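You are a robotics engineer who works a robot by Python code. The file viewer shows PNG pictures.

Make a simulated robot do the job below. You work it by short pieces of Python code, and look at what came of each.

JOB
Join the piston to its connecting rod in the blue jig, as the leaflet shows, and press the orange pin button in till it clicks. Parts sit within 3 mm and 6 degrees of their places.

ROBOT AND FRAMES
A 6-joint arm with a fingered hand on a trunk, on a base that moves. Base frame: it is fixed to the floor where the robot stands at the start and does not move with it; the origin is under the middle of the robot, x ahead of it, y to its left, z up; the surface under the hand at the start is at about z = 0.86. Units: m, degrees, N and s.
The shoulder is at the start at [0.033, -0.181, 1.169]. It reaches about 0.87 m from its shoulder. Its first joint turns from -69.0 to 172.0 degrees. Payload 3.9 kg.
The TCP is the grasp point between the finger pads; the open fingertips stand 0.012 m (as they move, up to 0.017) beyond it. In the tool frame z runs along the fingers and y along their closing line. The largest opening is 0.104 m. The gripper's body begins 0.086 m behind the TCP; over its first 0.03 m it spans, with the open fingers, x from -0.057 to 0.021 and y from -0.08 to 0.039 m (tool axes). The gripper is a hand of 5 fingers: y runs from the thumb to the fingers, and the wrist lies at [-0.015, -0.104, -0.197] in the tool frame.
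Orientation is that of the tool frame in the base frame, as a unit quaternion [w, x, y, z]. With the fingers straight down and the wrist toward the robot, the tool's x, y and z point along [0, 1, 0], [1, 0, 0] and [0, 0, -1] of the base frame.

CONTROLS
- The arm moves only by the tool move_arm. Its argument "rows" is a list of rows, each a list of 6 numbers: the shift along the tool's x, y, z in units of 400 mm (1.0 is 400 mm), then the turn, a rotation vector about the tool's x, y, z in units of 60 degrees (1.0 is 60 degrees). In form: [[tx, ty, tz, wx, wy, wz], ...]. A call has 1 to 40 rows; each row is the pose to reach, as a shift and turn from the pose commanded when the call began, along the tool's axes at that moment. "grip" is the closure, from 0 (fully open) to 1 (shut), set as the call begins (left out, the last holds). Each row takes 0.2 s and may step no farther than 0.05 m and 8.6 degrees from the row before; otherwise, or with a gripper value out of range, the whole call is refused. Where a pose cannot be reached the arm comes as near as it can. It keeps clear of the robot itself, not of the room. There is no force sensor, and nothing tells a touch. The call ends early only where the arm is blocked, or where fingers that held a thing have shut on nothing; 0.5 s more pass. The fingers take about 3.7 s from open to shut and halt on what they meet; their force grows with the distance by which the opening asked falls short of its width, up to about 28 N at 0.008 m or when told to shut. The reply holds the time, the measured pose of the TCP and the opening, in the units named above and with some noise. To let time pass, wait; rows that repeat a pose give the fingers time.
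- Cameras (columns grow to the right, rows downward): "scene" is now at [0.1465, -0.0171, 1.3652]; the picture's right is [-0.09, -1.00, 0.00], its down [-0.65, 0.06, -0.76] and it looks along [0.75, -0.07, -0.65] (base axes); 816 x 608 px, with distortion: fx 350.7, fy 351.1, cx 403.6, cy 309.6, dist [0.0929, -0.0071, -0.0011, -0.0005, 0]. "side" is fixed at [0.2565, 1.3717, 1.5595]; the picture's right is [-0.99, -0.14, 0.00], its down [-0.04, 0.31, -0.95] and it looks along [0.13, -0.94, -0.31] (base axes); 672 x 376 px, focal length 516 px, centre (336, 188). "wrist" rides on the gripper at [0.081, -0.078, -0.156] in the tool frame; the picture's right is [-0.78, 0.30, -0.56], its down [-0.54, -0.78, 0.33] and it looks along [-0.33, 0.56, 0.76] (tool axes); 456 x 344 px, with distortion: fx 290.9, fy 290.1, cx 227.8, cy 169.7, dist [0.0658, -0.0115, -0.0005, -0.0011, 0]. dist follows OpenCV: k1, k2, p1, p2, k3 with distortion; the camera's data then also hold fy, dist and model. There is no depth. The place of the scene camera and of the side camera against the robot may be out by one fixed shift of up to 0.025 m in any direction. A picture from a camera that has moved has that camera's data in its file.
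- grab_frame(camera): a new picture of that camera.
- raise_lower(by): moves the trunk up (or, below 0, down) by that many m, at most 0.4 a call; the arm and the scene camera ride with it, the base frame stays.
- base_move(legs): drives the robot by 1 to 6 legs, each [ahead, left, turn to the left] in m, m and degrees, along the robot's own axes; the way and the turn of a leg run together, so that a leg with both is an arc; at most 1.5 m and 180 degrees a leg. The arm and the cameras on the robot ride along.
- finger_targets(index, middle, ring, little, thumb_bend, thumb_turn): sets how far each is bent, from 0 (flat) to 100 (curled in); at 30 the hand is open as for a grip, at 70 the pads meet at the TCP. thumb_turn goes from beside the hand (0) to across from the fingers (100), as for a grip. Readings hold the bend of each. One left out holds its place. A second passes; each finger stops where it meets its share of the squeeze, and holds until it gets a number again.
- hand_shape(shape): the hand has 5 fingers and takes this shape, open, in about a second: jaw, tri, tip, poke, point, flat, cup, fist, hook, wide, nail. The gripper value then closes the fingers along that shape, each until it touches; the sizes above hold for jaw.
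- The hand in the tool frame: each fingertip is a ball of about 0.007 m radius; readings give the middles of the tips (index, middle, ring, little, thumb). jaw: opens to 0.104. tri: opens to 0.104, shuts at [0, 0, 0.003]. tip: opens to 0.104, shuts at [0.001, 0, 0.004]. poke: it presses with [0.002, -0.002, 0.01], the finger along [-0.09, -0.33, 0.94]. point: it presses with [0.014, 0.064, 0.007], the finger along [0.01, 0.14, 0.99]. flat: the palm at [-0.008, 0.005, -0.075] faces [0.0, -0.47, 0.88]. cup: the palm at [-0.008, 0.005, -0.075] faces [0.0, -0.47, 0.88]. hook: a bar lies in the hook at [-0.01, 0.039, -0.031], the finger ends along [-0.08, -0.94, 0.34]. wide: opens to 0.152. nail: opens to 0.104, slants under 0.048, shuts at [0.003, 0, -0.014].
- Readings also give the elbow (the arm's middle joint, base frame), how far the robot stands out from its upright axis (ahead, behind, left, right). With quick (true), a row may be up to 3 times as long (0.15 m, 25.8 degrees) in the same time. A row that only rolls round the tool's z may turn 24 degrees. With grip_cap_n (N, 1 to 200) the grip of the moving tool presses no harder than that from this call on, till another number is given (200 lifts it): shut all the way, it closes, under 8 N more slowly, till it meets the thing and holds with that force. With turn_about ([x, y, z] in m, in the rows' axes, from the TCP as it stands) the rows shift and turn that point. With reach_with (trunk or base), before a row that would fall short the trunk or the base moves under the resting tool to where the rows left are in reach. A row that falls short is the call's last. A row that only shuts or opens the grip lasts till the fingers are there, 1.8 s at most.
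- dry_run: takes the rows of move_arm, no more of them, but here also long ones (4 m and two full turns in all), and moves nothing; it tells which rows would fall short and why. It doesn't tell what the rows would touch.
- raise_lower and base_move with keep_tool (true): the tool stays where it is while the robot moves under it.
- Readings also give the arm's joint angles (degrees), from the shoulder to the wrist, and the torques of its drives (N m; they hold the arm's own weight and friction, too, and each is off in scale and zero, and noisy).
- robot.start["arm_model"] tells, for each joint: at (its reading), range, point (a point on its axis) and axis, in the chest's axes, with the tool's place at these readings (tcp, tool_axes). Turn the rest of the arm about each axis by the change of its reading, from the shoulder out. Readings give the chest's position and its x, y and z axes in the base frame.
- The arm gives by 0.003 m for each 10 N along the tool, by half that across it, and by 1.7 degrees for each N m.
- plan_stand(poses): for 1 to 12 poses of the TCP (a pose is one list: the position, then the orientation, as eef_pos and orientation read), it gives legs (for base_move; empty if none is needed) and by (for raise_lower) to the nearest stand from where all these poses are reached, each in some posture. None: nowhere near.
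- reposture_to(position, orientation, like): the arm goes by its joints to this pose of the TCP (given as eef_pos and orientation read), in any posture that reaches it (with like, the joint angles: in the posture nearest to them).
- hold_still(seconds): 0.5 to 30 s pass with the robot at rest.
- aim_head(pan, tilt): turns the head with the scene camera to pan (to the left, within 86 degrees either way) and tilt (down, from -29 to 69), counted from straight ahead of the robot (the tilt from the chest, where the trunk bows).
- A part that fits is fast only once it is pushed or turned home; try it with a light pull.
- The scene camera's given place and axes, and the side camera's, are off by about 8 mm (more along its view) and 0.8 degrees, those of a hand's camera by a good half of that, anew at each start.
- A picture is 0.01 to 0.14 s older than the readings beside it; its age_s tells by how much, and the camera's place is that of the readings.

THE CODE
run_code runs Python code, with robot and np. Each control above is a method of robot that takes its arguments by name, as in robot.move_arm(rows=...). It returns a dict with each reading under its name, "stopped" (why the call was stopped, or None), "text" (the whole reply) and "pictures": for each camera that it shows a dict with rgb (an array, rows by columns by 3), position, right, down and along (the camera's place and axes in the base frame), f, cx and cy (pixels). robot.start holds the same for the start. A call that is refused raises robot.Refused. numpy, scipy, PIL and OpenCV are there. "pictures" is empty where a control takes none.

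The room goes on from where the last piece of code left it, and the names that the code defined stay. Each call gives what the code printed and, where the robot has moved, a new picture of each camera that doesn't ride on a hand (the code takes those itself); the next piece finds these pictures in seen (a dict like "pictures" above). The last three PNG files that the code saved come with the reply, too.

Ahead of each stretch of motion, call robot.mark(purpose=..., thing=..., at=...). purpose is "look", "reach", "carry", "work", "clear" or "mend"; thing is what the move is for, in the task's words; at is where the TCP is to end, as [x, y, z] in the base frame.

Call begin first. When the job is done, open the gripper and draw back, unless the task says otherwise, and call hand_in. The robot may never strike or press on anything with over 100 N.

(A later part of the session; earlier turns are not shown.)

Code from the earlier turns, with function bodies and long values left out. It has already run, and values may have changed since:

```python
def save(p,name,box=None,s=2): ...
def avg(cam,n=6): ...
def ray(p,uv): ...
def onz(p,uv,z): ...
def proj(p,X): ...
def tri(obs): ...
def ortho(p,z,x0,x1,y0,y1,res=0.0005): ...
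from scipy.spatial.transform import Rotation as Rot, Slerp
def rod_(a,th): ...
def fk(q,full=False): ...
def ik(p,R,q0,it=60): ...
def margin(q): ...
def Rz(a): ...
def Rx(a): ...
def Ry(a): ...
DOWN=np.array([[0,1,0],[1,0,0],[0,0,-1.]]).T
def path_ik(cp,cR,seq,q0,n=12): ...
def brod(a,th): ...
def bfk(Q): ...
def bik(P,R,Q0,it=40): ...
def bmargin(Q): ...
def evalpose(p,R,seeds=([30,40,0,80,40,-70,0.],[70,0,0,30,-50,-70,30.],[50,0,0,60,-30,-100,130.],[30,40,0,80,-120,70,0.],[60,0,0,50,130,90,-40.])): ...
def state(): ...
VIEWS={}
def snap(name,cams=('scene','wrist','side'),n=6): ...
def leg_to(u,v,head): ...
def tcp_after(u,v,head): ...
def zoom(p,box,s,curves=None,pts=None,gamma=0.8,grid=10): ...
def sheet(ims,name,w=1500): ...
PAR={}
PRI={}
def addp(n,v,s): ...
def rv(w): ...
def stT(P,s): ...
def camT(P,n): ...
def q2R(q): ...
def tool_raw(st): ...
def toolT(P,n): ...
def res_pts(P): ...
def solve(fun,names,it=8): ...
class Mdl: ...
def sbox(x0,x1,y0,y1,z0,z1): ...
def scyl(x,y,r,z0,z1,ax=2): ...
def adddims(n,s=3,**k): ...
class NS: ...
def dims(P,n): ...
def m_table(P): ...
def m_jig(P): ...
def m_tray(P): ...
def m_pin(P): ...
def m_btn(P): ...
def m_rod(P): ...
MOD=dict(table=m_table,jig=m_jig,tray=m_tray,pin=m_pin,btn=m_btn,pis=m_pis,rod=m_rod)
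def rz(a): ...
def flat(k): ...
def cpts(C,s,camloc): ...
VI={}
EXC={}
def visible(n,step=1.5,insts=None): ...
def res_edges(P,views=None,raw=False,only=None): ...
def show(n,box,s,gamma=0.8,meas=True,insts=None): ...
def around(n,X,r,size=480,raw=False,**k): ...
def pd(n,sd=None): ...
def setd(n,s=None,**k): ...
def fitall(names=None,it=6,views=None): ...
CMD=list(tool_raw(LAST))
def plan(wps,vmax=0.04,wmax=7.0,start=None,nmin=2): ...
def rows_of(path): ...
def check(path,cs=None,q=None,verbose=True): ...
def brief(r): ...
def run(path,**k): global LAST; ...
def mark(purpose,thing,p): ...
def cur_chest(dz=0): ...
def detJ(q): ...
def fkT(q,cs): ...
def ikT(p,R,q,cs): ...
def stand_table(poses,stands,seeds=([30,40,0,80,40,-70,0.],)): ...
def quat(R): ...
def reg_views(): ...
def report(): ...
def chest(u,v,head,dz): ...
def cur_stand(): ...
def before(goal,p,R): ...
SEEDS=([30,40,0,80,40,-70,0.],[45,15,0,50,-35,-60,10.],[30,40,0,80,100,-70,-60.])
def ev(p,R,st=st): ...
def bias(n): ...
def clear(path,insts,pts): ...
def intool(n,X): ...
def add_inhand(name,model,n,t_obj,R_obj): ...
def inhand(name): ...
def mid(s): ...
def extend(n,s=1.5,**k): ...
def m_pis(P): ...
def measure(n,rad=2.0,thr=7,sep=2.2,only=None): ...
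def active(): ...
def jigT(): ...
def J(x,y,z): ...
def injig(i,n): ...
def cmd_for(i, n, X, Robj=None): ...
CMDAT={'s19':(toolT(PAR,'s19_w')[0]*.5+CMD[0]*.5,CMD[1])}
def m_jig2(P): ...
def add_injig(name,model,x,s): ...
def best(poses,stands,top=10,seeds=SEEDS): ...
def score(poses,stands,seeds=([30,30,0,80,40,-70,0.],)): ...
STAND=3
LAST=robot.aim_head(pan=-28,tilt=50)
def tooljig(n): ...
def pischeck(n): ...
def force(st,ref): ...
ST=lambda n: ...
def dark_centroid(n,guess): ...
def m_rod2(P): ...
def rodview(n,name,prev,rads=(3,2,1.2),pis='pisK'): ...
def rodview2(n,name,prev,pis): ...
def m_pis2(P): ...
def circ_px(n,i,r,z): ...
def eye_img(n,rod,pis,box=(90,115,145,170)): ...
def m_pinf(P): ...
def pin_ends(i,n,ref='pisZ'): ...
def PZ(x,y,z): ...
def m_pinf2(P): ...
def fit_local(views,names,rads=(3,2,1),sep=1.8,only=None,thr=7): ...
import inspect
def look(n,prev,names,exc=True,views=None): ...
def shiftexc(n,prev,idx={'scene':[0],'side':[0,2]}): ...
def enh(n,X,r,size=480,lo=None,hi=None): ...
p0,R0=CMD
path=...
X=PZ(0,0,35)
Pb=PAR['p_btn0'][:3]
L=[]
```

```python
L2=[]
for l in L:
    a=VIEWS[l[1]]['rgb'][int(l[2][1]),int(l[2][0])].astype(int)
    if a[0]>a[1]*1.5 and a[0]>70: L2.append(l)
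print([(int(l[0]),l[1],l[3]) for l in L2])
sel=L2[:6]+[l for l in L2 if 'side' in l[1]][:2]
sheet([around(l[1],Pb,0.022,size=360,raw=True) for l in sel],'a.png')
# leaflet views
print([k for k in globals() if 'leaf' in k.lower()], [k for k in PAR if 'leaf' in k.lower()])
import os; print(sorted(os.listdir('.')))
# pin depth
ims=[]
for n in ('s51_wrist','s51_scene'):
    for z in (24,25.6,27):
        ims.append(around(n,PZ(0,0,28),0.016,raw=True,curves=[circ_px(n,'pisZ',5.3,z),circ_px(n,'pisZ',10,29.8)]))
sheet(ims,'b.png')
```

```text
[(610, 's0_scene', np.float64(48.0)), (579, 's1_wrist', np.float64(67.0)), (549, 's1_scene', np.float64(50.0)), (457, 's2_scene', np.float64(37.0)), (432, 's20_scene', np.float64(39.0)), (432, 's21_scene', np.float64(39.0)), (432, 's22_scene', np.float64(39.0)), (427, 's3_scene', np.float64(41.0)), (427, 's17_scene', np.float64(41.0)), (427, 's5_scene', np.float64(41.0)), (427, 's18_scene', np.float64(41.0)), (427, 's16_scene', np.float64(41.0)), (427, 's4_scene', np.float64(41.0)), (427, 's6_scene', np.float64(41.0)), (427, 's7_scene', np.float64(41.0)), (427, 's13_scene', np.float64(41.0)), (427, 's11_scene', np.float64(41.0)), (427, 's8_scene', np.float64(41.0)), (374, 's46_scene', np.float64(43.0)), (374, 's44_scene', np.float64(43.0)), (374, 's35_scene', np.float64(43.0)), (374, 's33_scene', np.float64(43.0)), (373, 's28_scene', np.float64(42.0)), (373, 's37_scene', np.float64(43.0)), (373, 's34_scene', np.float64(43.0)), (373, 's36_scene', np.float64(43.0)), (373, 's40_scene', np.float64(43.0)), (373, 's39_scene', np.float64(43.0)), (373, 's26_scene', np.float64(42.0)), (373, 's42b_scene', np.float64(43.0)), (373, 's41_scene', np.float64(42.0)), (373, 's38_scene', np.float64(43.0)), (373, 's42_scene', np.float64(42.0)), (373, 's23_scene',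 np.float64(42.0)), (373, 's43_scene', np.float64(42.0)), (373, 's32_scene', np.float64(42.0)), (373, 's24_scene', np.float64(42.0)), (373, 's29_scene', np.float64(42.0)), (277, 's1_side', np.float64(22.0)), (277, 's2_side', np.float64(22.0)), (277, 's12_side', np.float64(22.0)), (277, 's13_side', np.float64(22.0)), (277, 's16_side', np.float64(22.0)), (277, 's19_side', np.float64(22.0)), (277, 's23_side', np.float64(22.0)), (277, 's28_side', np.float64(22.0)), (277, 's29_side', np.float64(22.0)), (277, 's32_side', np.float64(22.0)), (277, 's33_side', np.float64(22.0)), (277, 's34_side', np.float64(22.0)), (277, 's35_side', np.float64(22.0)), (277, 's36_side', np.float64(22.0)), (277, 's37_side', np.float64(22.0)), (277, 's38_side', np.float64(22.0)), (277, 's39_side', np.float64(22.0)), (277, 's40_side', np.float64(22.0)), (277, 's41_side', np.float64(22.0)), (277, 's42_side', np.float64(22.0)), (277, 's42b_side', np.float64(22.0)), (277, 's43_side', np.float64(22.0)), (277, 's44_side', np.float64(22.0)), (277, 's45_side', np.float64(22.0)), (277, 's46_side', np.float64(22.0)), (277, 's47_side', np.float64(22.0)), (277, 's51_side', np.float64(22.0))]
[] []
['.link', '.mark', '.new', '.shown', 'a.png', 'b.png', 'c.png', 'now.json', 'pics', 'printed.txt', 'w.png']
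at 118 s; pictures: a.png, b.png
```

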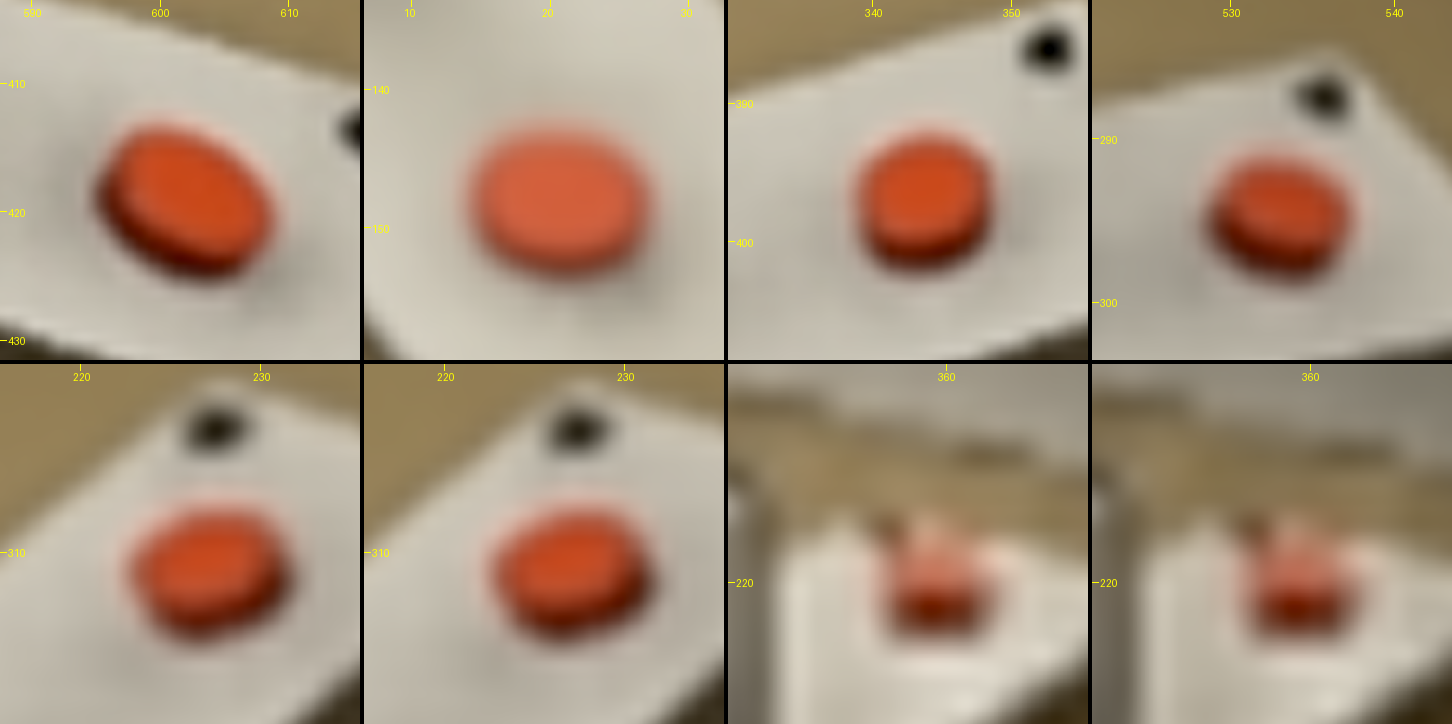

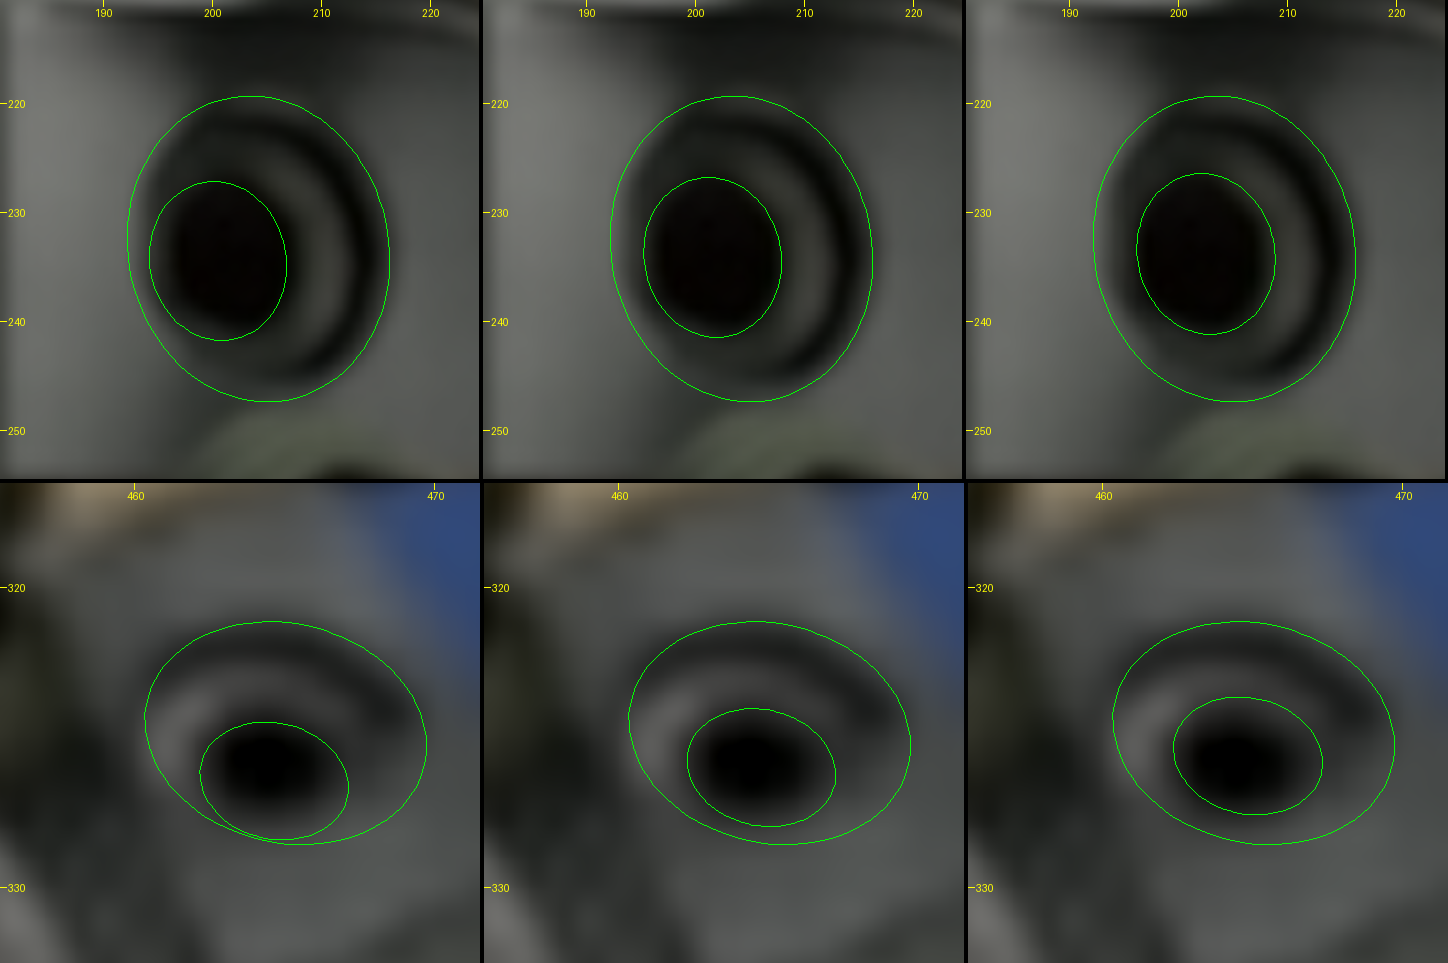

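```python
Xl=np.array([0.58,-0.42,0.97])
ims=[]
for n in ('s0_scene','s1_scene','s2_scene','s20_scene'):
    c=camT(PAR,n); print(n,proj(c,Xl))
ims=[around(n,Xl,0.22,size=740,raw=True,grid=20) for n in ('s1_scene','s20_scene')]
sheet(ims,'a.png')
print(SEEDS)
print(robot.start['arm_model'])
```

```text
s0_scene [[872.0949 425.2294]]
s1_scene [[461.1558 316.3514]]
s2_scene [[638.0238 231.947 ]]
s20_scene [[276.9972 220.1076]]
([30, 40, 0, 80, 40, -70, 0.0], [45, 15, 0, 50, -35, -60, 10.0], [30, 40, 0, 80, 100, -70, -60.0])
{'at': [45.58, 110.92, 0.0, 87.88, 110.64, -94.33, -2.11], 'range': [[-66.0, 170.0], [-23.0, 147.0], [0.0, 0.0], [2.0, 144.0], [-164.0, 164.0], [-115.0, 115.0], [-172.0, 172.0]], 'point': [[0.0399, -0.1065, 0.0015], [0.0399, -0.1762, 0.0018], [0.0145, -0.2688, 0.0271], [-0.0237, -0.4848, 0.1072], [0.0348, -0.5157, 0.1842], [0.1753, -0.5839, 0.3321], [0.2121, -0.5843, 0.2912]], 'axis': [[-0.0004, -1.0, 0.0044], [-0.7, -0.0029, -0.7142], [0.0, 0.0, 0.0], [-0.6669, 0.3602, 0.6523], [0.6901, -0.0316, 0.7231], [-0.028, -0.9995, -0.017], [0.669, -0.0061, -0.7432]], 'slides': [False, False, False, False, False, False, False], 'tcp': [0.2965, -0.5704, 0.1446], 'tool_axes': [[0.0005, 1.0, -0.0077], [0.9962, 0.0001, 0.087], [0.087, -0.0077, -0.9962]]}
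at 118 s; pictures: a.png
```

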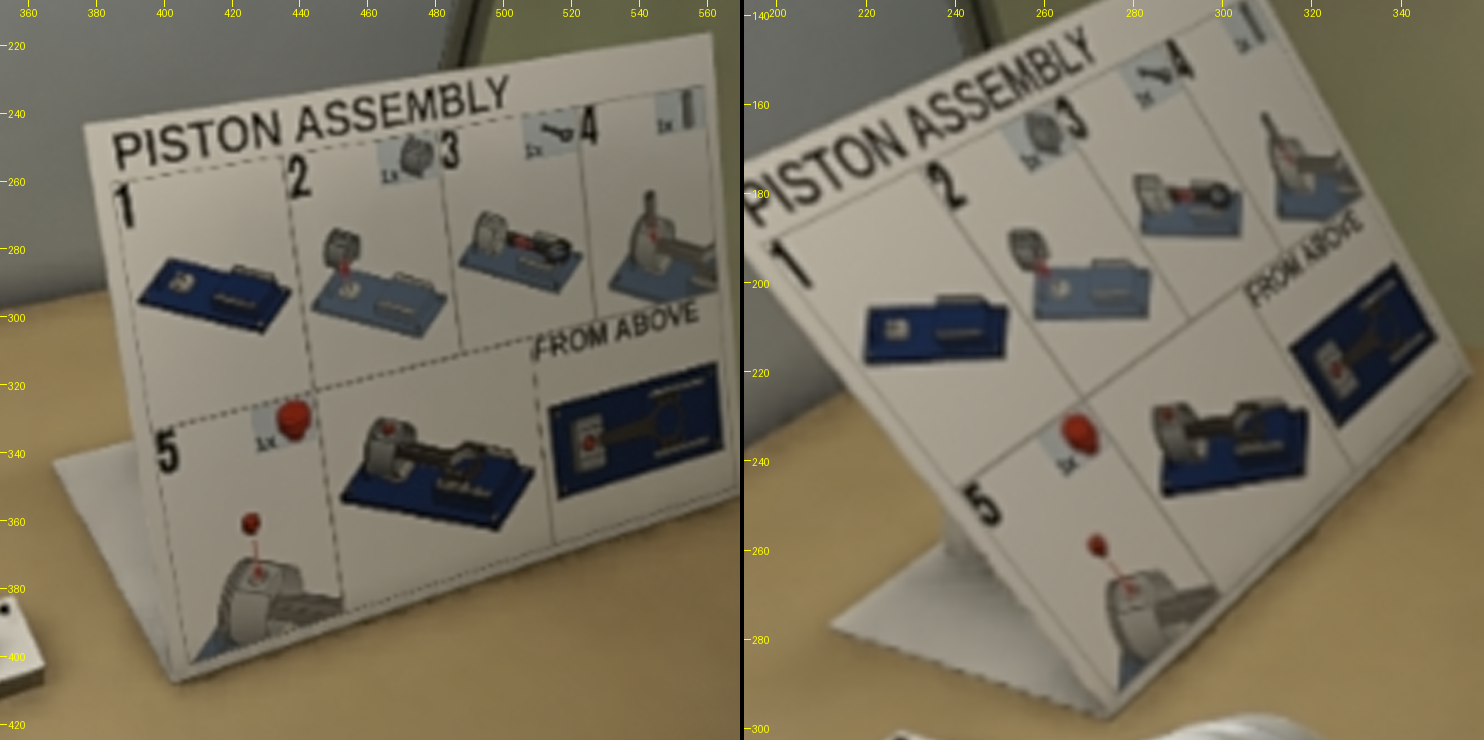

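```python
u0,v0,h0=cur_stand(); print(u0,v0,h0)
zb=0.8748-0.007; zp=PZ(0,0,29.8)[2]-0.007
Bp=np.array([Pb[0],Pb[1],zb]); Hp=np.array([*PZ(0,0,29.8)[:2],zp])
for dv,dz in [(0,0.17),(0,0.12),(0,0.07),(-0.05,0.17),(-0.1,0.17),(-0.15,0.17),(-0.2,0.17),(-0.1,0.1)]:
    s=[(u0,v0+dv,h0,dz)]
    print('dv',dv,'dz',dz)
    print('   btn ',[(y,ev(Bp,Rz(y)@DOWN,s)[0]) for y in (-45,-30,-15,0,15,30,45)])
    print('   bore',[(y,ev(Hp+[0,0,0.01],Rz(y)@DOWN,s)[0]) for y in (-45,-30,-15,0,15,30,45)])
```

```text
-0.023894375310643094 0.4210034546515196 -22.05570106279463
dv 0 dz 0.17
   btn  [(-45, (18, -4, 116)), (-30, (17, -2, 117)), (-15, (-99, 0, 101)), (0, (-99, 0, 101)), (15, (-99, 0, 101)), (30, (-99, 0, 101)), (45, (-99, 0, 101))]
   bore [(-45, (27, -20, 103)), (-30, (29, -17, 104)), (-15, (28, -14, 107)), (0, (28, -12, 110)), (15, (30, -10, 113)), (30, (34, -11, 115)), (45, (40, -14, 115))]
dv 0 dz 0.12
   btn  [(-45, (40, -18, 109)), (-30, (42, -17, 109)), (-15, (37, -13, 111)), (0, (-99, 0, 96)), (15, (-99, 0, 96)), (30, (-99, 0, 96)), (45, (-99, 0, 96))]
   bore [(-45, (18, -16, 99)), (-30, (23, -13, 101)), (-15, (22, -9, 105)), (0, (22, -6, 111)), (15, (25, -4, 115)), (30, (29, -5, 116)), (45, (34, -9, 115))]
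dv 0 dz 0.07
   btn  [(-45, (50, -24, 103)), (-30, (53, -22, 104)), (-15, (53, -20, 105)), (0, (43, -15, 107)), (15, (-99, 0, 90)), (30, (-99, 0, 90)), (45, (-99, 0, 90))]
   bore [(-45, (9, -12, 95)), (-30, (16, -7, 99)), (-15, (15, -2, 109)), (0, (-99, 0, 90)), (15, (-99, 0, 90)), (30, (-99, 0, 90)), (45, (-99, 0, 90))]
dv -0.05 dz 0.17
   btn  [(-45, (42, -20, 111)), (-30, (45, -19, 111)), (-15, (43, -17, 112)), (0, (32, -10, 115)), (15, (-99, 0, 101)), (30, (-99, 0, 101)), (45, (-99, 0, 101))]
   bore [(-45, (25, -22, 101)), (-30, (28, -19, 102)), (-15, (25, -16, 103)), (0, (25, -14, 105)), (15, (26, -13, 108)), (30, (29, -13, 110)), (45, (33, -15, 111))]
dv -0.1 dz 0.17
   btn  [(-45, (45, -27, 108)), (-30, (48, -25, 108)), (-15, (52, -24, 109)), (0, (52, -21, 111)), (15, (42, -17, 113)), (30, (-99, 0, 101)), (45, (-99, 0, 101))]
   bore [(-45, (20, -24, 101)), (-30, (25, -21, 101)), (-15, (25, -18, 101)), (0, (23, -16, 102)), (15, (23, -16, 104)), (30, (25, -16, 106)), (45, (29, -17, 107))]
dv -0.15 dz 0.17
   btn  [(-45, (41, -31, 107)), (-30, (44, -29, 107)), (-15, (47, -27, 107)), (0, (51, -26, 108)), (15, (53, -25, 110)), (30, (45, -20, 113)), (45, (-99, 0, 101))]
   bore [(-45, (9, -25, 102)), (-30, (12, -22, 101)), (-15, (18, -20, 101)), (0, (23, -18, 101)), (15, (22, -17, 101)), (30, (23, -17, 102)), (45, (26, -18, 104))]
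dv -0.2 dz 0.17
   btn  [(-45, (35, -34, 106)), (-30, (38, -32, 105)), (-15, (42, -30, 106)), (0, (46, -29, 106)), (15, (48, -29, 108)), (30, (49, -27, 110)), (45, (42, -22, 113))]
   bore [(-45, (-1, -25, 104)), (-30, (1, -22, 103)), (-15, (5, -21, 102)), (0, (11, -20, 101)), (15, (19, -19, 101)), (30, (23, -19, 101)), (45, (23, -20, 101))]
dv -0.1 dz 0.1
   btn  [(-45, (45, -31, 102)), (-30, (49, -28, 102)), (-15, (51, -26, 103)), (0, (52, -25, 104)), (15, (48, -24, 106)), (30, (42, -20, 109)), (45, (-99, 0, 94))]
   bore [(-45, (14, -19, 95)), (-30, (16, -16, 94)), (-15, (16, -13, 95)), (0, (14, -11, 96)), (15, (15, -10, 99)), (30, (17, -10, 102)), (45, (21, -11, 104))]
at 118 s; pictures: none, as the robot has not moved
```

```python
p0,R0=CMD
s=[(u0,v0-0.13,h0,0.17)]
print([(y,ev(Bp,Rz(y)@DOWN,s)[0],ev(Bp+[0,0,0.05],Rz(y)@DOWN,s)[0],ev(Hp,Rz(y)@DOWN,s)[0]) for y in (10,15,20,25)])
p1=p0+[0.012,-0.008,0.05]
path=plan([(p0+[0,0,0.018],R0),(p1,Rz(52)@DOWN)],vmax=0.025,wmax=6); check(path)
mark('clear','pin',p1)
run(path,grip=0.55)
robot.mark(purpose='reach',thing='orange pin button',at=tcp_after(u0,v0-0.13,h0))
LAST=robot.hand_shape(shape='nail'); print(LAST['text'])
leg=leg_to(u0,v0-0.13,LAST['robot x, y, heading'][2]); print(leg)
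LAST=robot.base_move(legs=[leg]); STAND+=1; CMD[:]=tool_raw(LAST); brief(LAST); print(cur_stand())
snap('s52'); reg_views(); CMDAT['s52']=tuple(CMD)
for c in ('scene','wrist','side'): VI['s52_'+c]=list(VI['s51_'+c])
print([k for k in PAR if 's52' in k or k.startswith('b') or 'stand' in k])
sheet([show('s52_wrist',(0,0,456,344),1.6),show('s52_scene',(330,230,560,400),3.2)],'a.png')
```

```text
[(10, (54, -23, 110), (51, -26, 111), (24, -18, 101)), (15, (52, -22, 111), (50, -25, 111), (24, -17, 102)), (20, (48, -21, 112), (48, -25, 112), (24, -17, 102)), (25, (43, -18, 113), (46, -24, 113), (24, -17, 103))]
6 rows; min margin 35.0 max err 0.0 elbow z min 115.3 max step 5.7 end [  6.  60.   0. 103.  85. -73. -39.]
t 119.4 stopped None tcp [0.4199 0.0409 1.014 ] err mm [-0.3 -1.9 -0.7] deg [ 0.43 -0.28  0.28] gap 0.0448 bend [52.0, 52.0, 95.0, 96.0, 53.0, 100.0] 
 q [5.3, 61.2, 0.0, 104.1, 85.5, -71.9, -38.2] tq [8.47, 13.99, 0.25, 4.4, -0.41, 0.5, 0.22]
time_s: 120.3
eef_pos: [0.3984, -0.139, 1.0139]
orientation: [0.002, 0.519, 0.855, 0.004]
finger_gap: 0.0971
shape: nail
bend: [30.0, 91.0, 95.0, 96.0, 35.0, 98.0]
fingertips: [[0.0005, 0.0594, 0.0019], [-0.0091, -0.0036, -0.0434], [-0.0257, -0.0068, -0.055], [-0.0368, -0.0085, -0.0624], [0.0003, -0.0604, 0.0004]]
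joint angles: [5.3, 61.2, 0.0, 104.1, 85.5, -71.9, -38.2]
joint torques: [8.82, 13.5, 0.51, 3.93, -0.34, 0.47, 0.1]
elbow: [0.0276, -0.0648, 1.1865]
trunk travel left (down, up): [-0.445, 0.012]
robot x, y, heading: [0.1549, 0.3922, -22.2]
stands out: [0.489, 0.322, 0.291, 0.548]
chest position: [0.1232, 0.4004, 1.3421]
chest axes: [[0.9268, -0.3755, -0.001], [0.3755, 0.9268, 0.0039], [-0.0006, -0.004, 1.0]]
head pan, tilt: [-28.0, 50.0]
[-0.005897188456802975, -0.1298661740727929, 0.0]
t 122.5 stopped None tcp [ 0.4212 -0.0912  1.0135] err mm [0. 0. 0.] deg [0. 0. 0.] gap 0.0971 bend [30.0, 93.0, 95.0, 96.0, 35.0, 97.0] 
 q [5.4, 61.1, 0.0, 104.0, 85.3, -72.1, -38.2] tq [9.05, 13.19, 0.05, 4.57, -0.35, 0.38, 0.2]
(np.float64(-0.027302415806430908), np.float64(0.2915339398614384), np.float64(-21.999303206401564))
['v_s52_scene', 'v_s52_wrist']
at 126 s; pictures: scene, side, a.png
```

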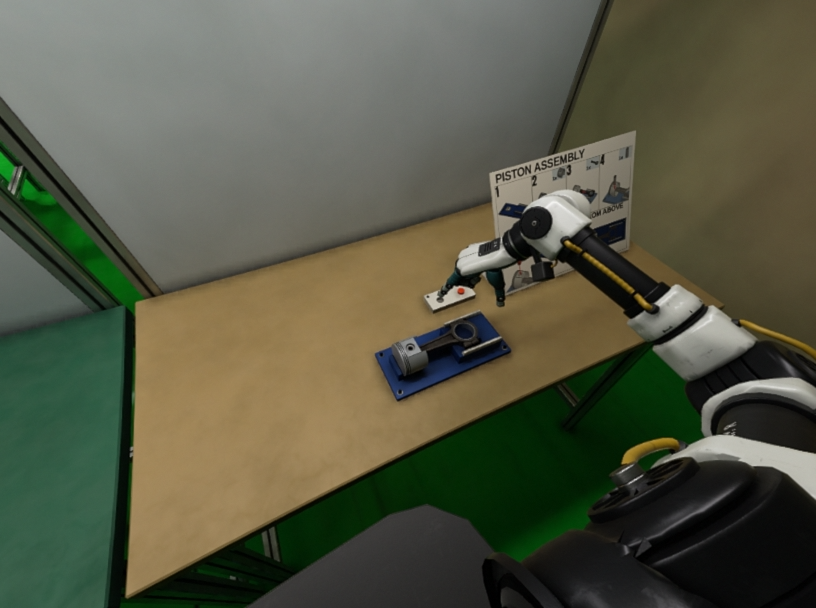

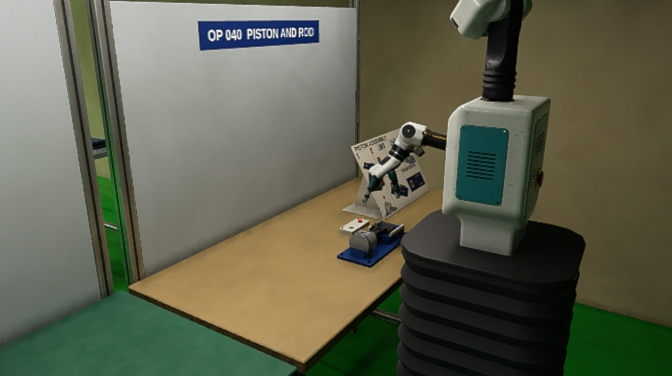

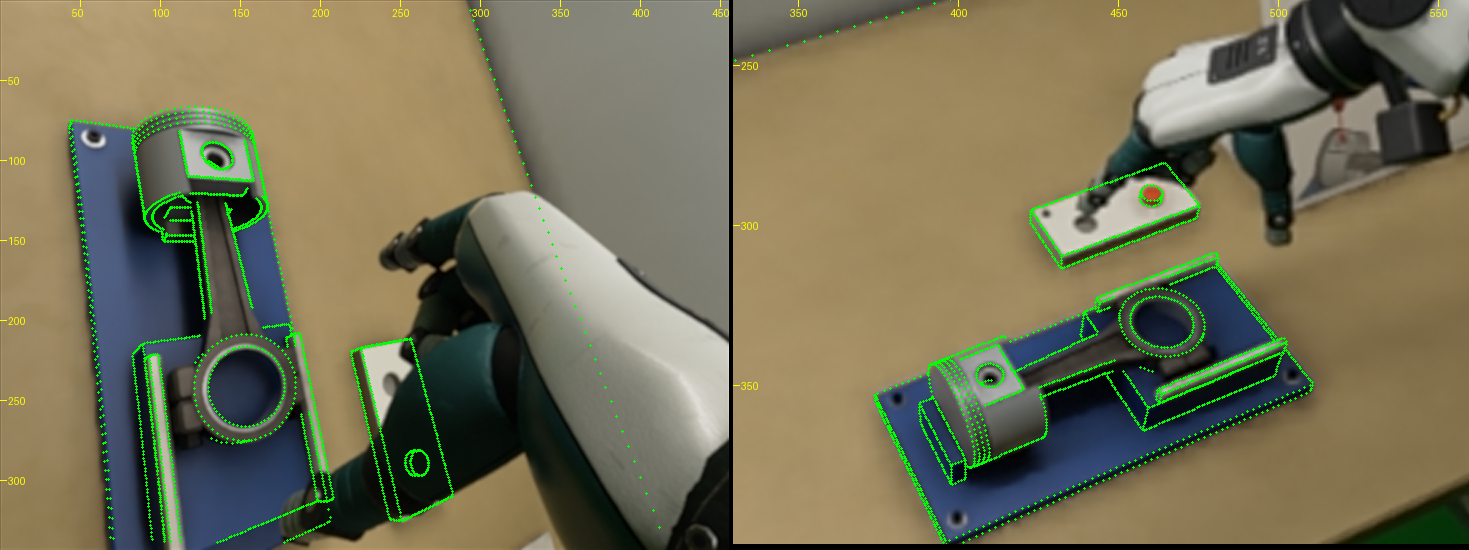

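```python
EXC['s52_wrist']=[[(232,150),(300,112),(335,115),(456,200),(456,344),(168,344),(168,305),(205,290),(228,280),(235,240),(256,222),(252,200),(262,180),(236,175)]]
EXC['s52_scene']=[[(434,299),(436,286),(460,240),(520,195),(600,185),(700,320),(640,345),(560,290),(507,296),(507,310),(492,310),(488,285),(472,290),(460,289),(448,297)]]
EXC['s52_side']=[[(360,205),(368,160),(410,115),(450,130),(410,200)],[(400,235),(440,205),(600,240),(600,376),(398,376)]]
PAR['st4']=PAR['st3'].copy(); PRI['st4']=(PAR['st3'].copy(),PRI['st4'][1])
fit_local(['s52_wrist','s52_scene'],['st4','v_s52_wrist','v_s52_scene'],(3,2,1))
print(PAR['p_pisZ'],PAR['p_rodZ'],PAR['p_btn0'])
fit_local(['s52_wrist','s52_scene','s52_side','s51_wrist','s51_scene'],['st4','v_s52_wrist','v_s52_scene','v_s51_wrist','v_s51_scene','p_pisZ','p_rodZ'],(1.5,1))
print(res_edges(PAR,['s52_scene'],raw=True,only=['btn0']).round(2))
sheet([show('s52_wrist',(30,50,300,344),2.5),show('s52_scene',(360,270,520,400),5)],'a.png')
```

```text
n 1529 med 0.13
st4 [ 0.0005  0.0007 -0.0193] [0.0005 0.0006 0.053 ]
v_s52_wrist [ 0.0005  0.0002 -0.0004  0.0272  0.0171  0.0395] [0.0004 0.0005 0.0004 0.0633 0.0448 0.0519]
v_s52_scene [-0.0001 -0.0003 -0.0007 -0.0299 -0.0061  0.0002] [0.0006 0.0005 0.0004 0.0315 0.0458 0.0489]
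[-0.3094  0.5516 51.2393  0.235  -0.1694  0.335 ] [-0.0455 -0.0984 51.2762  0.0069 -0.0329  0.5636] [ 0.5447 -0.1619  0.8824]
n 2815 med 0.12
st4 [ 0.0004  0.0004 -0.0148] [0.0005 0.0006 0.0531]
v_s52_wrist [ 0.0005  0.0004 -0.0005  0.0876  0.0138  0.0183] [0.0005 0.0005 0.0004 0.0668 0.0474 0.0547]
v_s52_scene [-0.0002 -0.0003 -0.0007 -0.0302 -0.0151  0.0074] [0.0006 0.0005 0.0004 0.0318 0.0461 0.049 ]
v_s51_wrist [-0.0006  0.001  -0.0001  0.0136  0.0529 -0.0044] [0.0003 0.0002 0.0003 0.0472 0.0445 0.0673]
v_s51_scene [-0.0001 -0.     -0.0001  0.0106  0.029   0.02  ] [0.0005 0.0005 0.0003 0.0324 0.0342 0.0299]
p_pisZ [-0.2653  0.3903 51.354   0.2071 -0.2903  0.3597] [0.1268 0.1364 0.1594 0.1916 0.1898 0.1662]
p_rodZ [-0.0762 -0.2688 51.1675  0.3065  0.0362  0.4719] [0.2013 0.1487 0.2688 0.1871 0.2715 0.1139]
[-0.37 -0.02]
at 126 s; pictures: a.png
```

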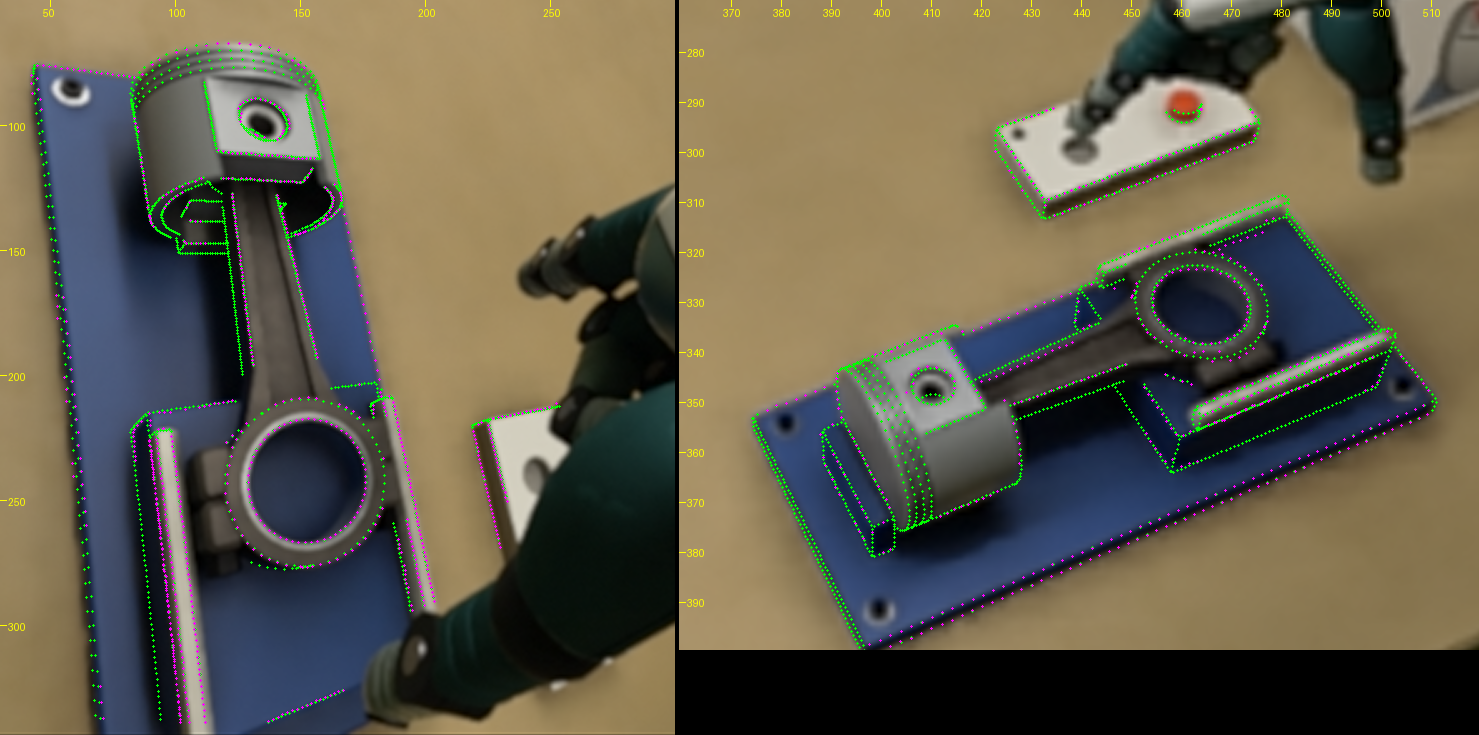

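```python
for nm,a,b in [('TL',(489,174),(376,243)),('TR',(636,131),(561,216.5)),('BL',(506,294),(403,408))]:
    print(nm,tri([(camT(PAR,'s52_scene'),np.array(a,float)),(camT(PAR,'s1_scene'),np.array(b,float))]))
Pb=PAR['p_btn0'][:3].copy(); RB=Rz(18)@DOWN
pa=np.array([Pb[0],Pb[1],0.900])-RB@[0.002,0,0]-[0.0004,0.0004,0]
path=plan([(pa+[-0.03,0.018,0.06],Rz(25)@DOWN),(pa,RB)],vmax=0.018,wmax=4); o=check(path)
print(clear(path,['jig','rodZ','pisZ'],[[0,-0.06,0.004],[0,-0.06,-0.04],[0,0.06,0.004],[-0.05,0,-0.04]]))
print(robot.dry_run(rows=rows_of(path))['text'][:300])
```

```text
TL (array([ 0.6415, -0.2563,  1.1248]), [array([ 0.2, -0.7]), array([-0.2,  0.8])])
TR (array([ 0.629 , -0.6616,  1.1303]), [array([-0.1,  0.1]), array([ 0.1, -0.1])])
BL (array([ 0.4709, -0.2441,  0.8993]), [array([0.2, 0.6]), array([-0.2, -1. ])])
14 rows; min margin 40.4 max err 0.01 elbow z min 112.1 max step 4.6 end [ 31.  34.   0.  59.  49. -63. -36.]
[69. 73. 75. 69. 63. 55. 52. 43. 32. 18. 18. 23. 22. 18.]
every row is in reach
fingertips at the last pose, as now bent (base frame): [[0.484, -0.384, 0.898], [0.421, -0.384, 0.947], [0.416, -0.401, 0.955], [0.413, -0.412, 0.962], [0.367, -0.37, 0.899]]
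at 129 s; pictures: scene, side
```

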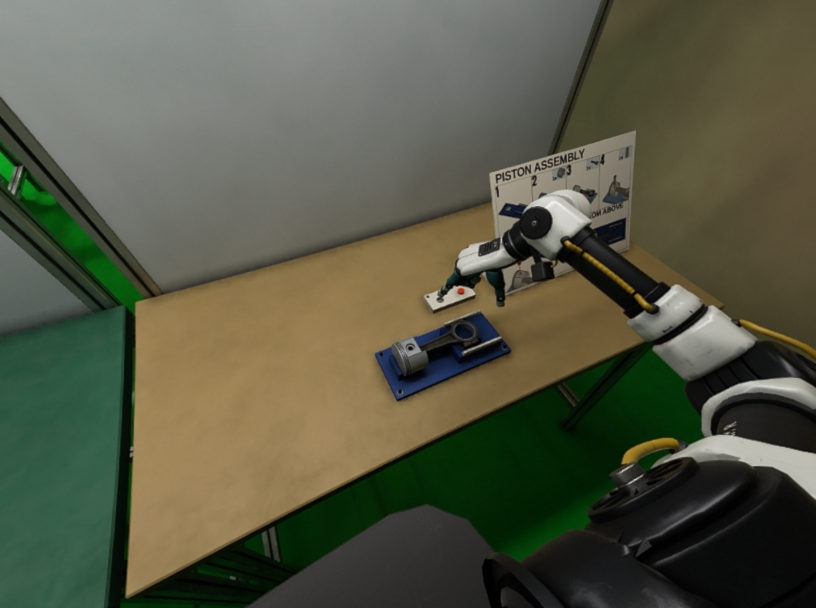

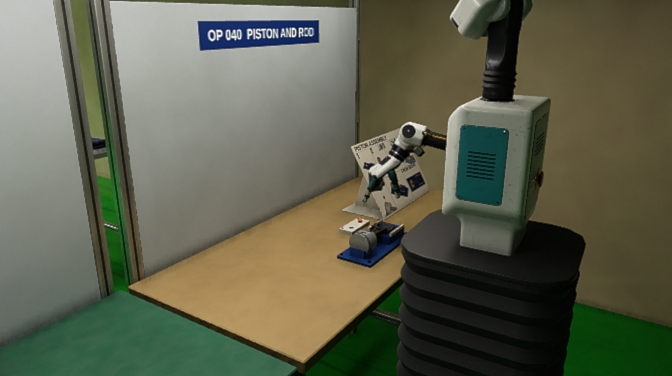

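```python
mark('reach','orange pin button',[pa[0],pa[1],0.873])
run(path,grip=0.73,grip_cap_n=200)
print(LAST['fingertips'])
look('s53','s52',[],exc=False)
def tips_px(n,r=0.0075):
    t,R=toolT(PAR,n); c=camT(PAR,n); out=[]; a=np.linspace(0,2*np.pi,40)
    for k in (0,4):
        X=t+R@np.array(VIEWS[n]['st']['fingertips'][k]); d=X-c['position']; d/=np.linalg.norm(d); e1=np.cross(d,[0,0,1]); e1/=np.linalg.norm(e1); e2=np.cross(d,e1)
        out.append(proj(c,X+r*(np.outer(np.cos(a),e1)+np.outer(np.sin(a),e2))))
    return out
X=Pb+[0,0,0.015]
sheet([around('s53_scene',X,0.06),around('s53_side',X,0.06),around('s53_wrist',X,0.05)]+[around(n,X,r,raw=True,curves=tips_px(n)) for n,r in (('s53_scene',.06),('s53_side',.06),('s53_wrist',.05))],'a.png')
show('s53_wrist',(0,0,456,344),2.4).save('b.png')
```

```text
t 132.7 stopped None tcp [ 0.545  -0.1632  0.901 ] err mm [0.2 1.  1. ] deg [-0.16  0.2   0.07] gap 0.0284 bend [71.0, 93.0, 95.0, 96.0, 50.0, 100.0] 
 q [30.6, 33.8, 0.0, 60.5, 48.7, -63.9, -35.1] tq [13.42, 10.36, 0.54, 7.76, -0.25, 0.41, 0.22]
[[0.0025, 0.021, -0.0142], [-0.0087, -0.0032, -0.0467], [-0.0257, -0.0068, -0.055], [-0.0368, -0.0085, -0.0624], [0.0015, -0.0216, -0.0152]]
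at 133 s; pictures: scene, side, a.png, b.png
```

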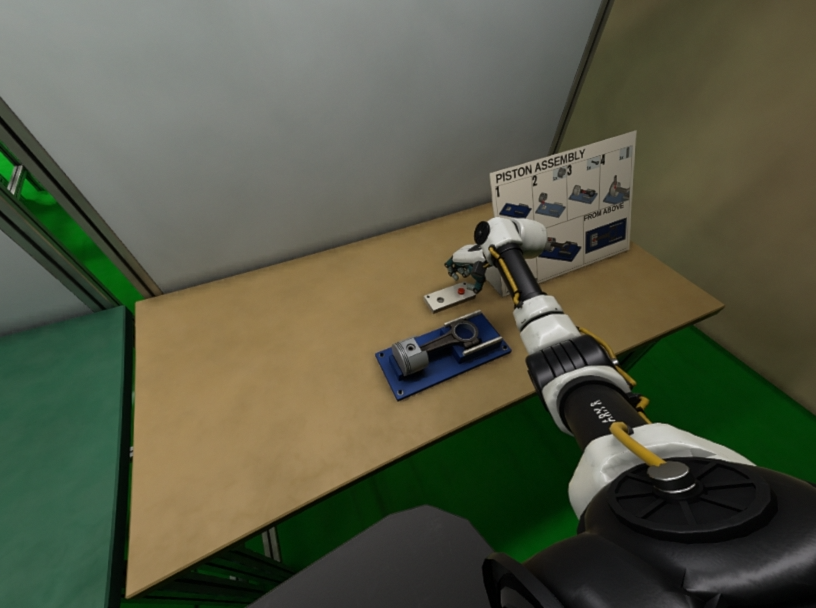

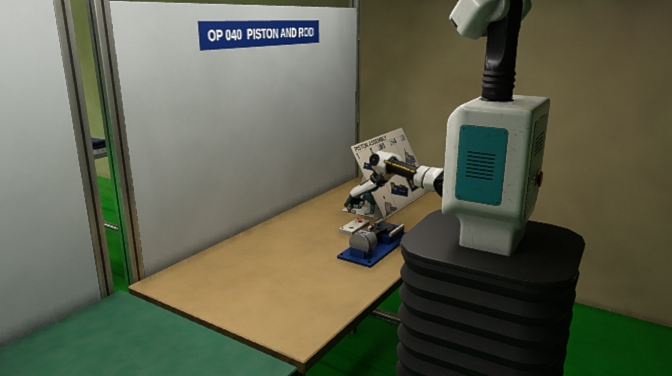

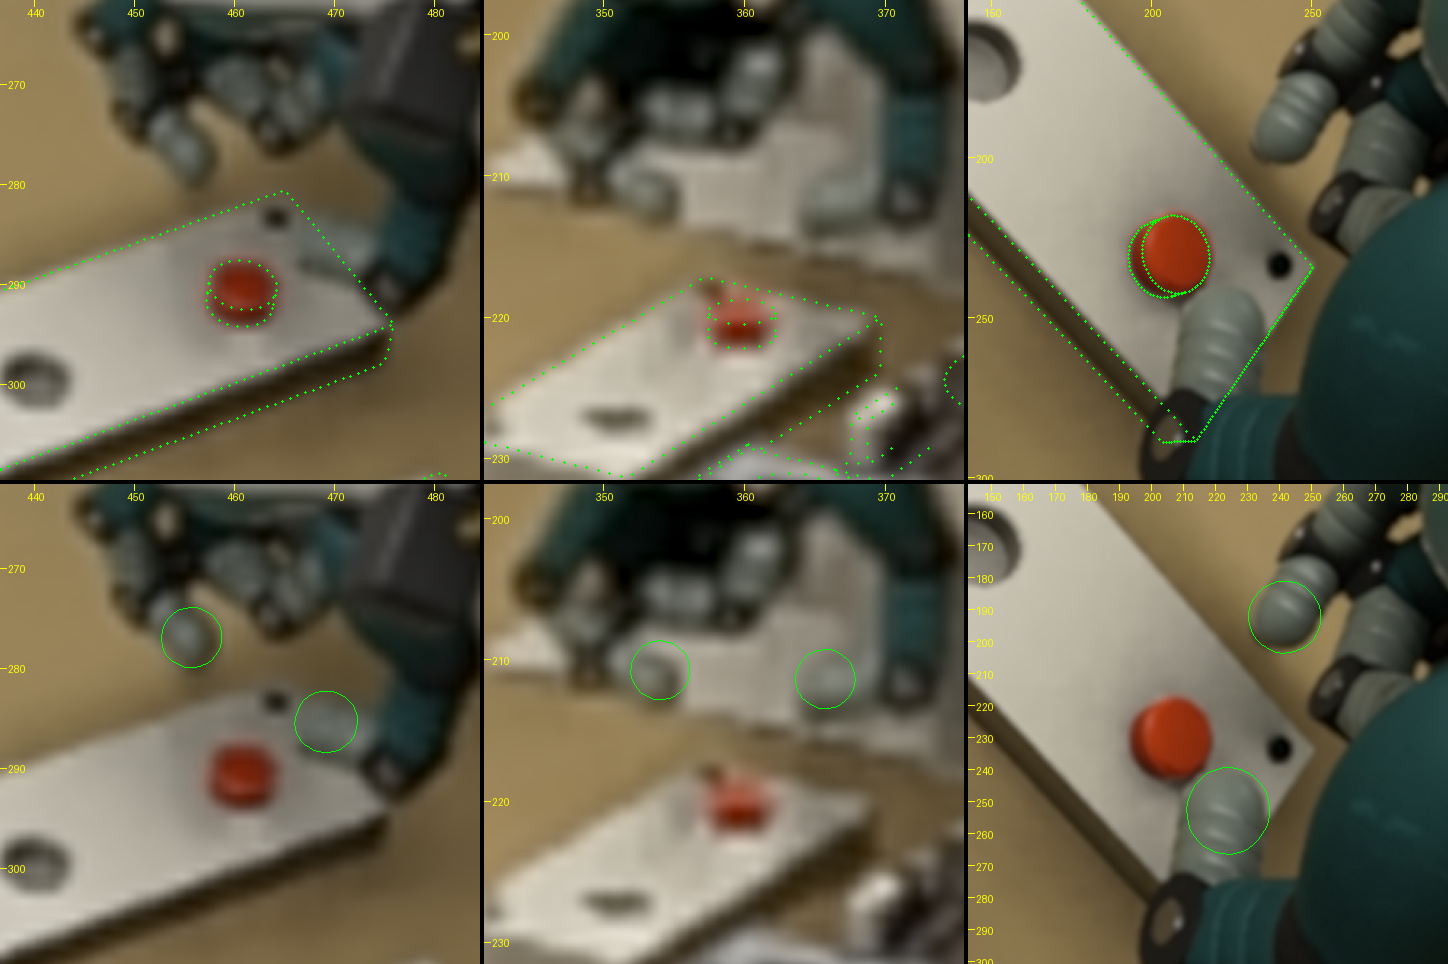

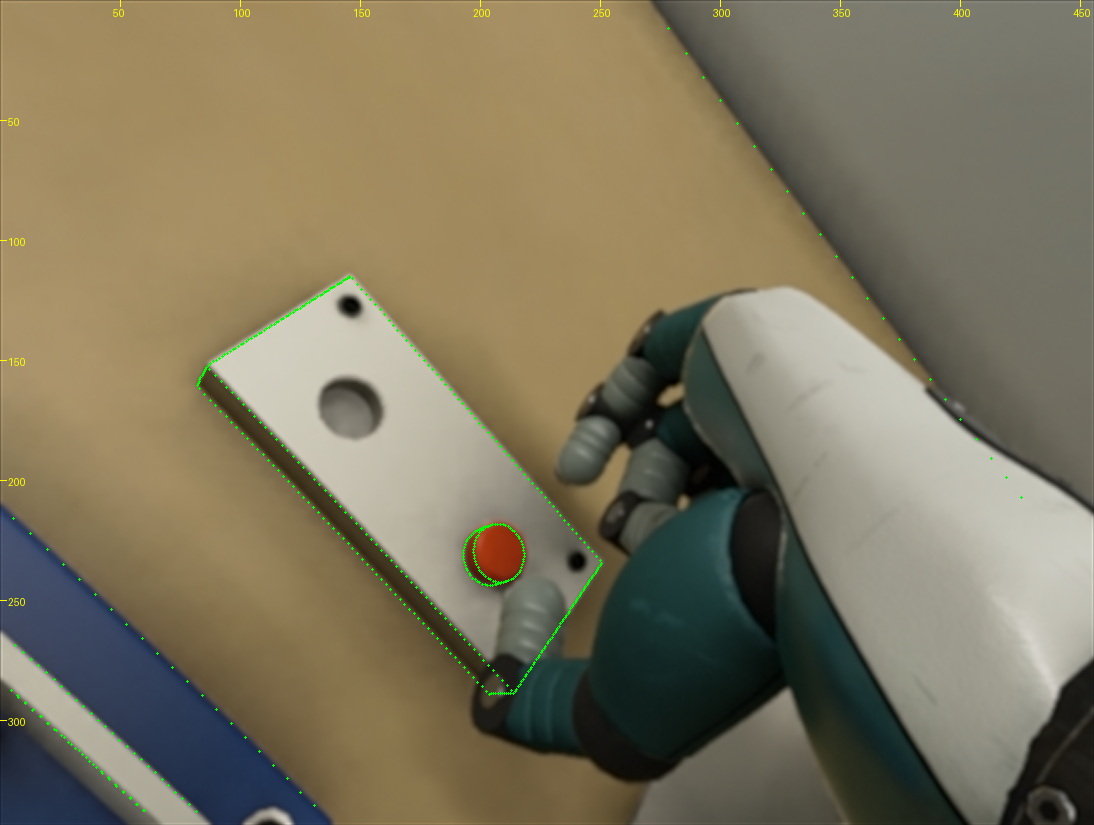

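```python
HPN=[(228,195),(236,170),(262,130),(300,113),(335,115),(456,200),(456,344),(262,344),(238,318),(195,305),(193,280),(204,268),(206,248),(219,239),(232,242),(237,270),(246,268),(252,238),(254,228),(246,210),(232,206)]
EXC['s53_wrist']=[HPN]
EXC['s53_scene']=[[(442,265),(460,243),(480,215),(548,222),(545,290),(640,410),(816,480),(816,608),(480,608),(570,480),(524,370),(512,310),(490,272),(481,294),(470,292),(464,286),(466,280),(455,283),(446,277)]]
EXC['s53_side']=[[(341,214),(345,190),(372,148),(450,165),(440,200),(380,195),(376,216)],[(400,235),(440,205),(600,240),(600,376),(398,376)]]
print(PAR['d_tray'],PAR['p_tray'],PRI['d_btn'],PRI['p_btn0'])
vs=['s53_wrist','s53_scene','s53_side']+[v for v in ('s0_scene','s1_scene','s1_wrist','s2_scene','s20_scene','s52_side','s44_scene') if v in VI and 'btn0' in VI[v]]; print(vs)
fit_local(vs,['v_s53_wrist','v_s53_scene','p_btn0','d_btn'],(2,1.5,1))
Pb=PAR['p_btn0'][:3].copy(); print(intool('s53',Pb),bias('s53'))
t,R=toolT(PAR,'s53_w'); print(np.degrees(Rot.from_matrix(R@RB.T).as_rotvec()))
sheet([around('s53_wrist',Pb,0.016,size=600),enh('s53_wrist',Pb,0.016,size=600)],'a.png')
```

```text
[-25.      25.9089 -91.      33.6342  15.0635  20.5    -83.5     24.5
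   4.      16.    ] [ 0.5493 -0.1323 -0.2184] (array([9., 5.]), array([3., 3.])) (array([ 0.5453, -0.1651,  0.8827]), array([0.02, 0.02, 0.02]))
['s53_wrist', 's53_scene', 's53_side', 's0_scene', 's1_scene', 's1_wrist', 's2_scene', 's52_side']
n 5004 med 0.12
v_s53_wrist [-0.0003  0.0007  0.0006 -0.0222  0.0194  0.0135] [0.0003 0.0003 0.0001 0.0734 0.068  0.0561]
v_s53_scene [-0.0003 -0.0003 -0.0007 -0.0293 -0.0114  0.0115] [0.0005 0.0004 0.0003 0.0294 0.0327 0.0287]
p_btn0 [ 0.5445 -0.1621  0.8826] [0.0002 0.0002 0.0004]
d_btn [8.7081 6.6401] [0.0948 0.383 ]
[0.0014 0.     0.0177] [0.0001 0.0008 0.0004]
[-0.2026  0.2794  0.0775]
at 133 s; pictures: a.png
```

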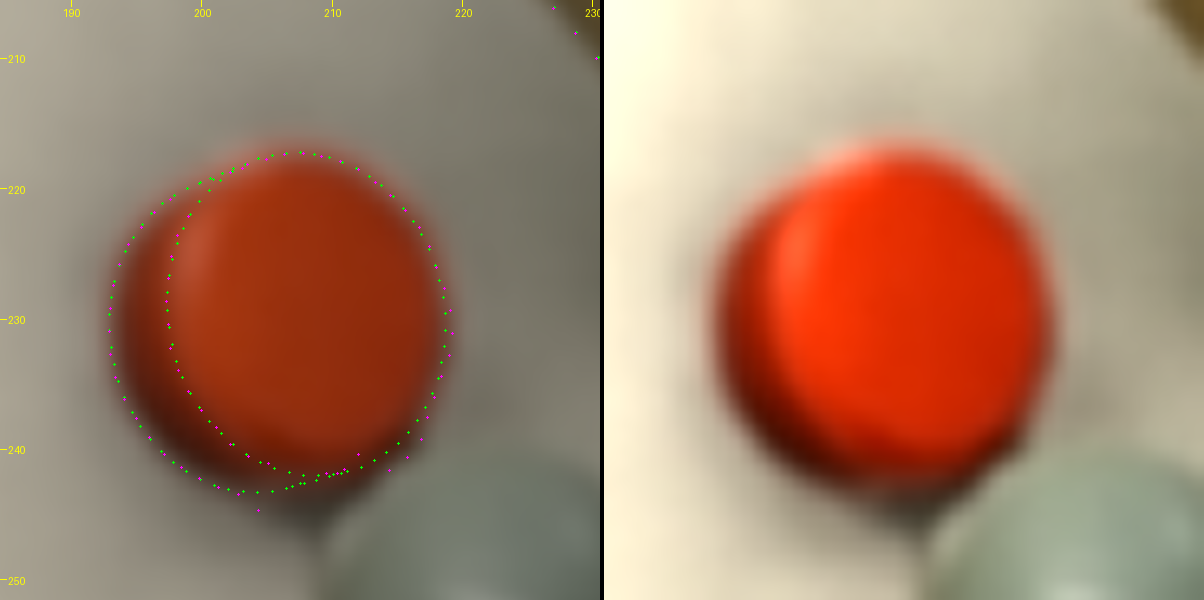

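```python
t,R=toolT(PAR,'s53_w')
Rc=RB@R.T@CMD[1]
pt=np.array([Pb[0],Pb[1],0.8748])-RB@[0.0025,-0.0003,-0.0080]
pc=pt-bias('s53'); print(pc,CMD[0])
path=plan([(pc+[0,0,0.014],Rc),(pc,Rc)],vmax=0.007,wmax=1); check(path)
run(path)
look('s54','s53',[]); shiftexc('s54','s53',{'scene':[0],'side':[0]})
print(LAST['fingertips'],force(ST('s54'),ST('s53')))
fit_local(['s54_wrist'],['v_s54_wrist'],(2,1.5,1))
print(intool('s54',Pb),bias('s54'))
X=Pb
sheet([around(n,X,r,raw=True,curves=tips_px(n)) for n,r in (('s54_scene',.05),('s54_side',.05),('s54_wrist',.04))]+[around(n,X,r) for n,r in (('s54_scene',.05),('s54_side',.05),('s54_wrist',.04))],'a.png')
```

```text
[ 0.5454 -0.1652  0.8664] [ 0.5449 -0.1642  0.9   ]
7 rows; min margin 47.5 max err 0.01 elbow z min 112.4 max step 1.8 end [ 34.  32.   0.  49.  51. -58. -43.]
t 134.3 stopped None tcp [ 0.5442 -0.1654  0.8683] err mm [-1.3 -0.2  1.9] deg [-0.03 -0.17  0.07] gap 0.0287 bend [71.0, 93.0, 95.0, 96.0, 50.0, 100.0] 
 q [32.1, 32.1, 0.0, 52.9, 50.0, -59.1, -40.6] tq [12.28, 8.34, -0.03, 5.9, -0.33, 0.44, 0.07]
[[0.0025, 0.021, -0.0142], [-0.0087, -0.0032, -0.0467], [-0.0257, -0.0068, -0.055], [-0.0368, -0.0085, -0.0624], [0.0015, -0.0216, -0.0152]] (array([-2.6,  0.5,  6.3]), array([1. , 0.7, 1.4]))
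n 325 med 0.11
v_s54_wrist [-0.0012 -0.0007  0.0001  0.0128 -0.1054 -0.0045] [0.0002 0.0003 0.0001 0.0771 0.0562 0.0527]
[ 0.0019  0.0003 -0.0141] [-0.0005  0.0012  0.0021]
at 134 s; pictures: scene, side, a.png
```

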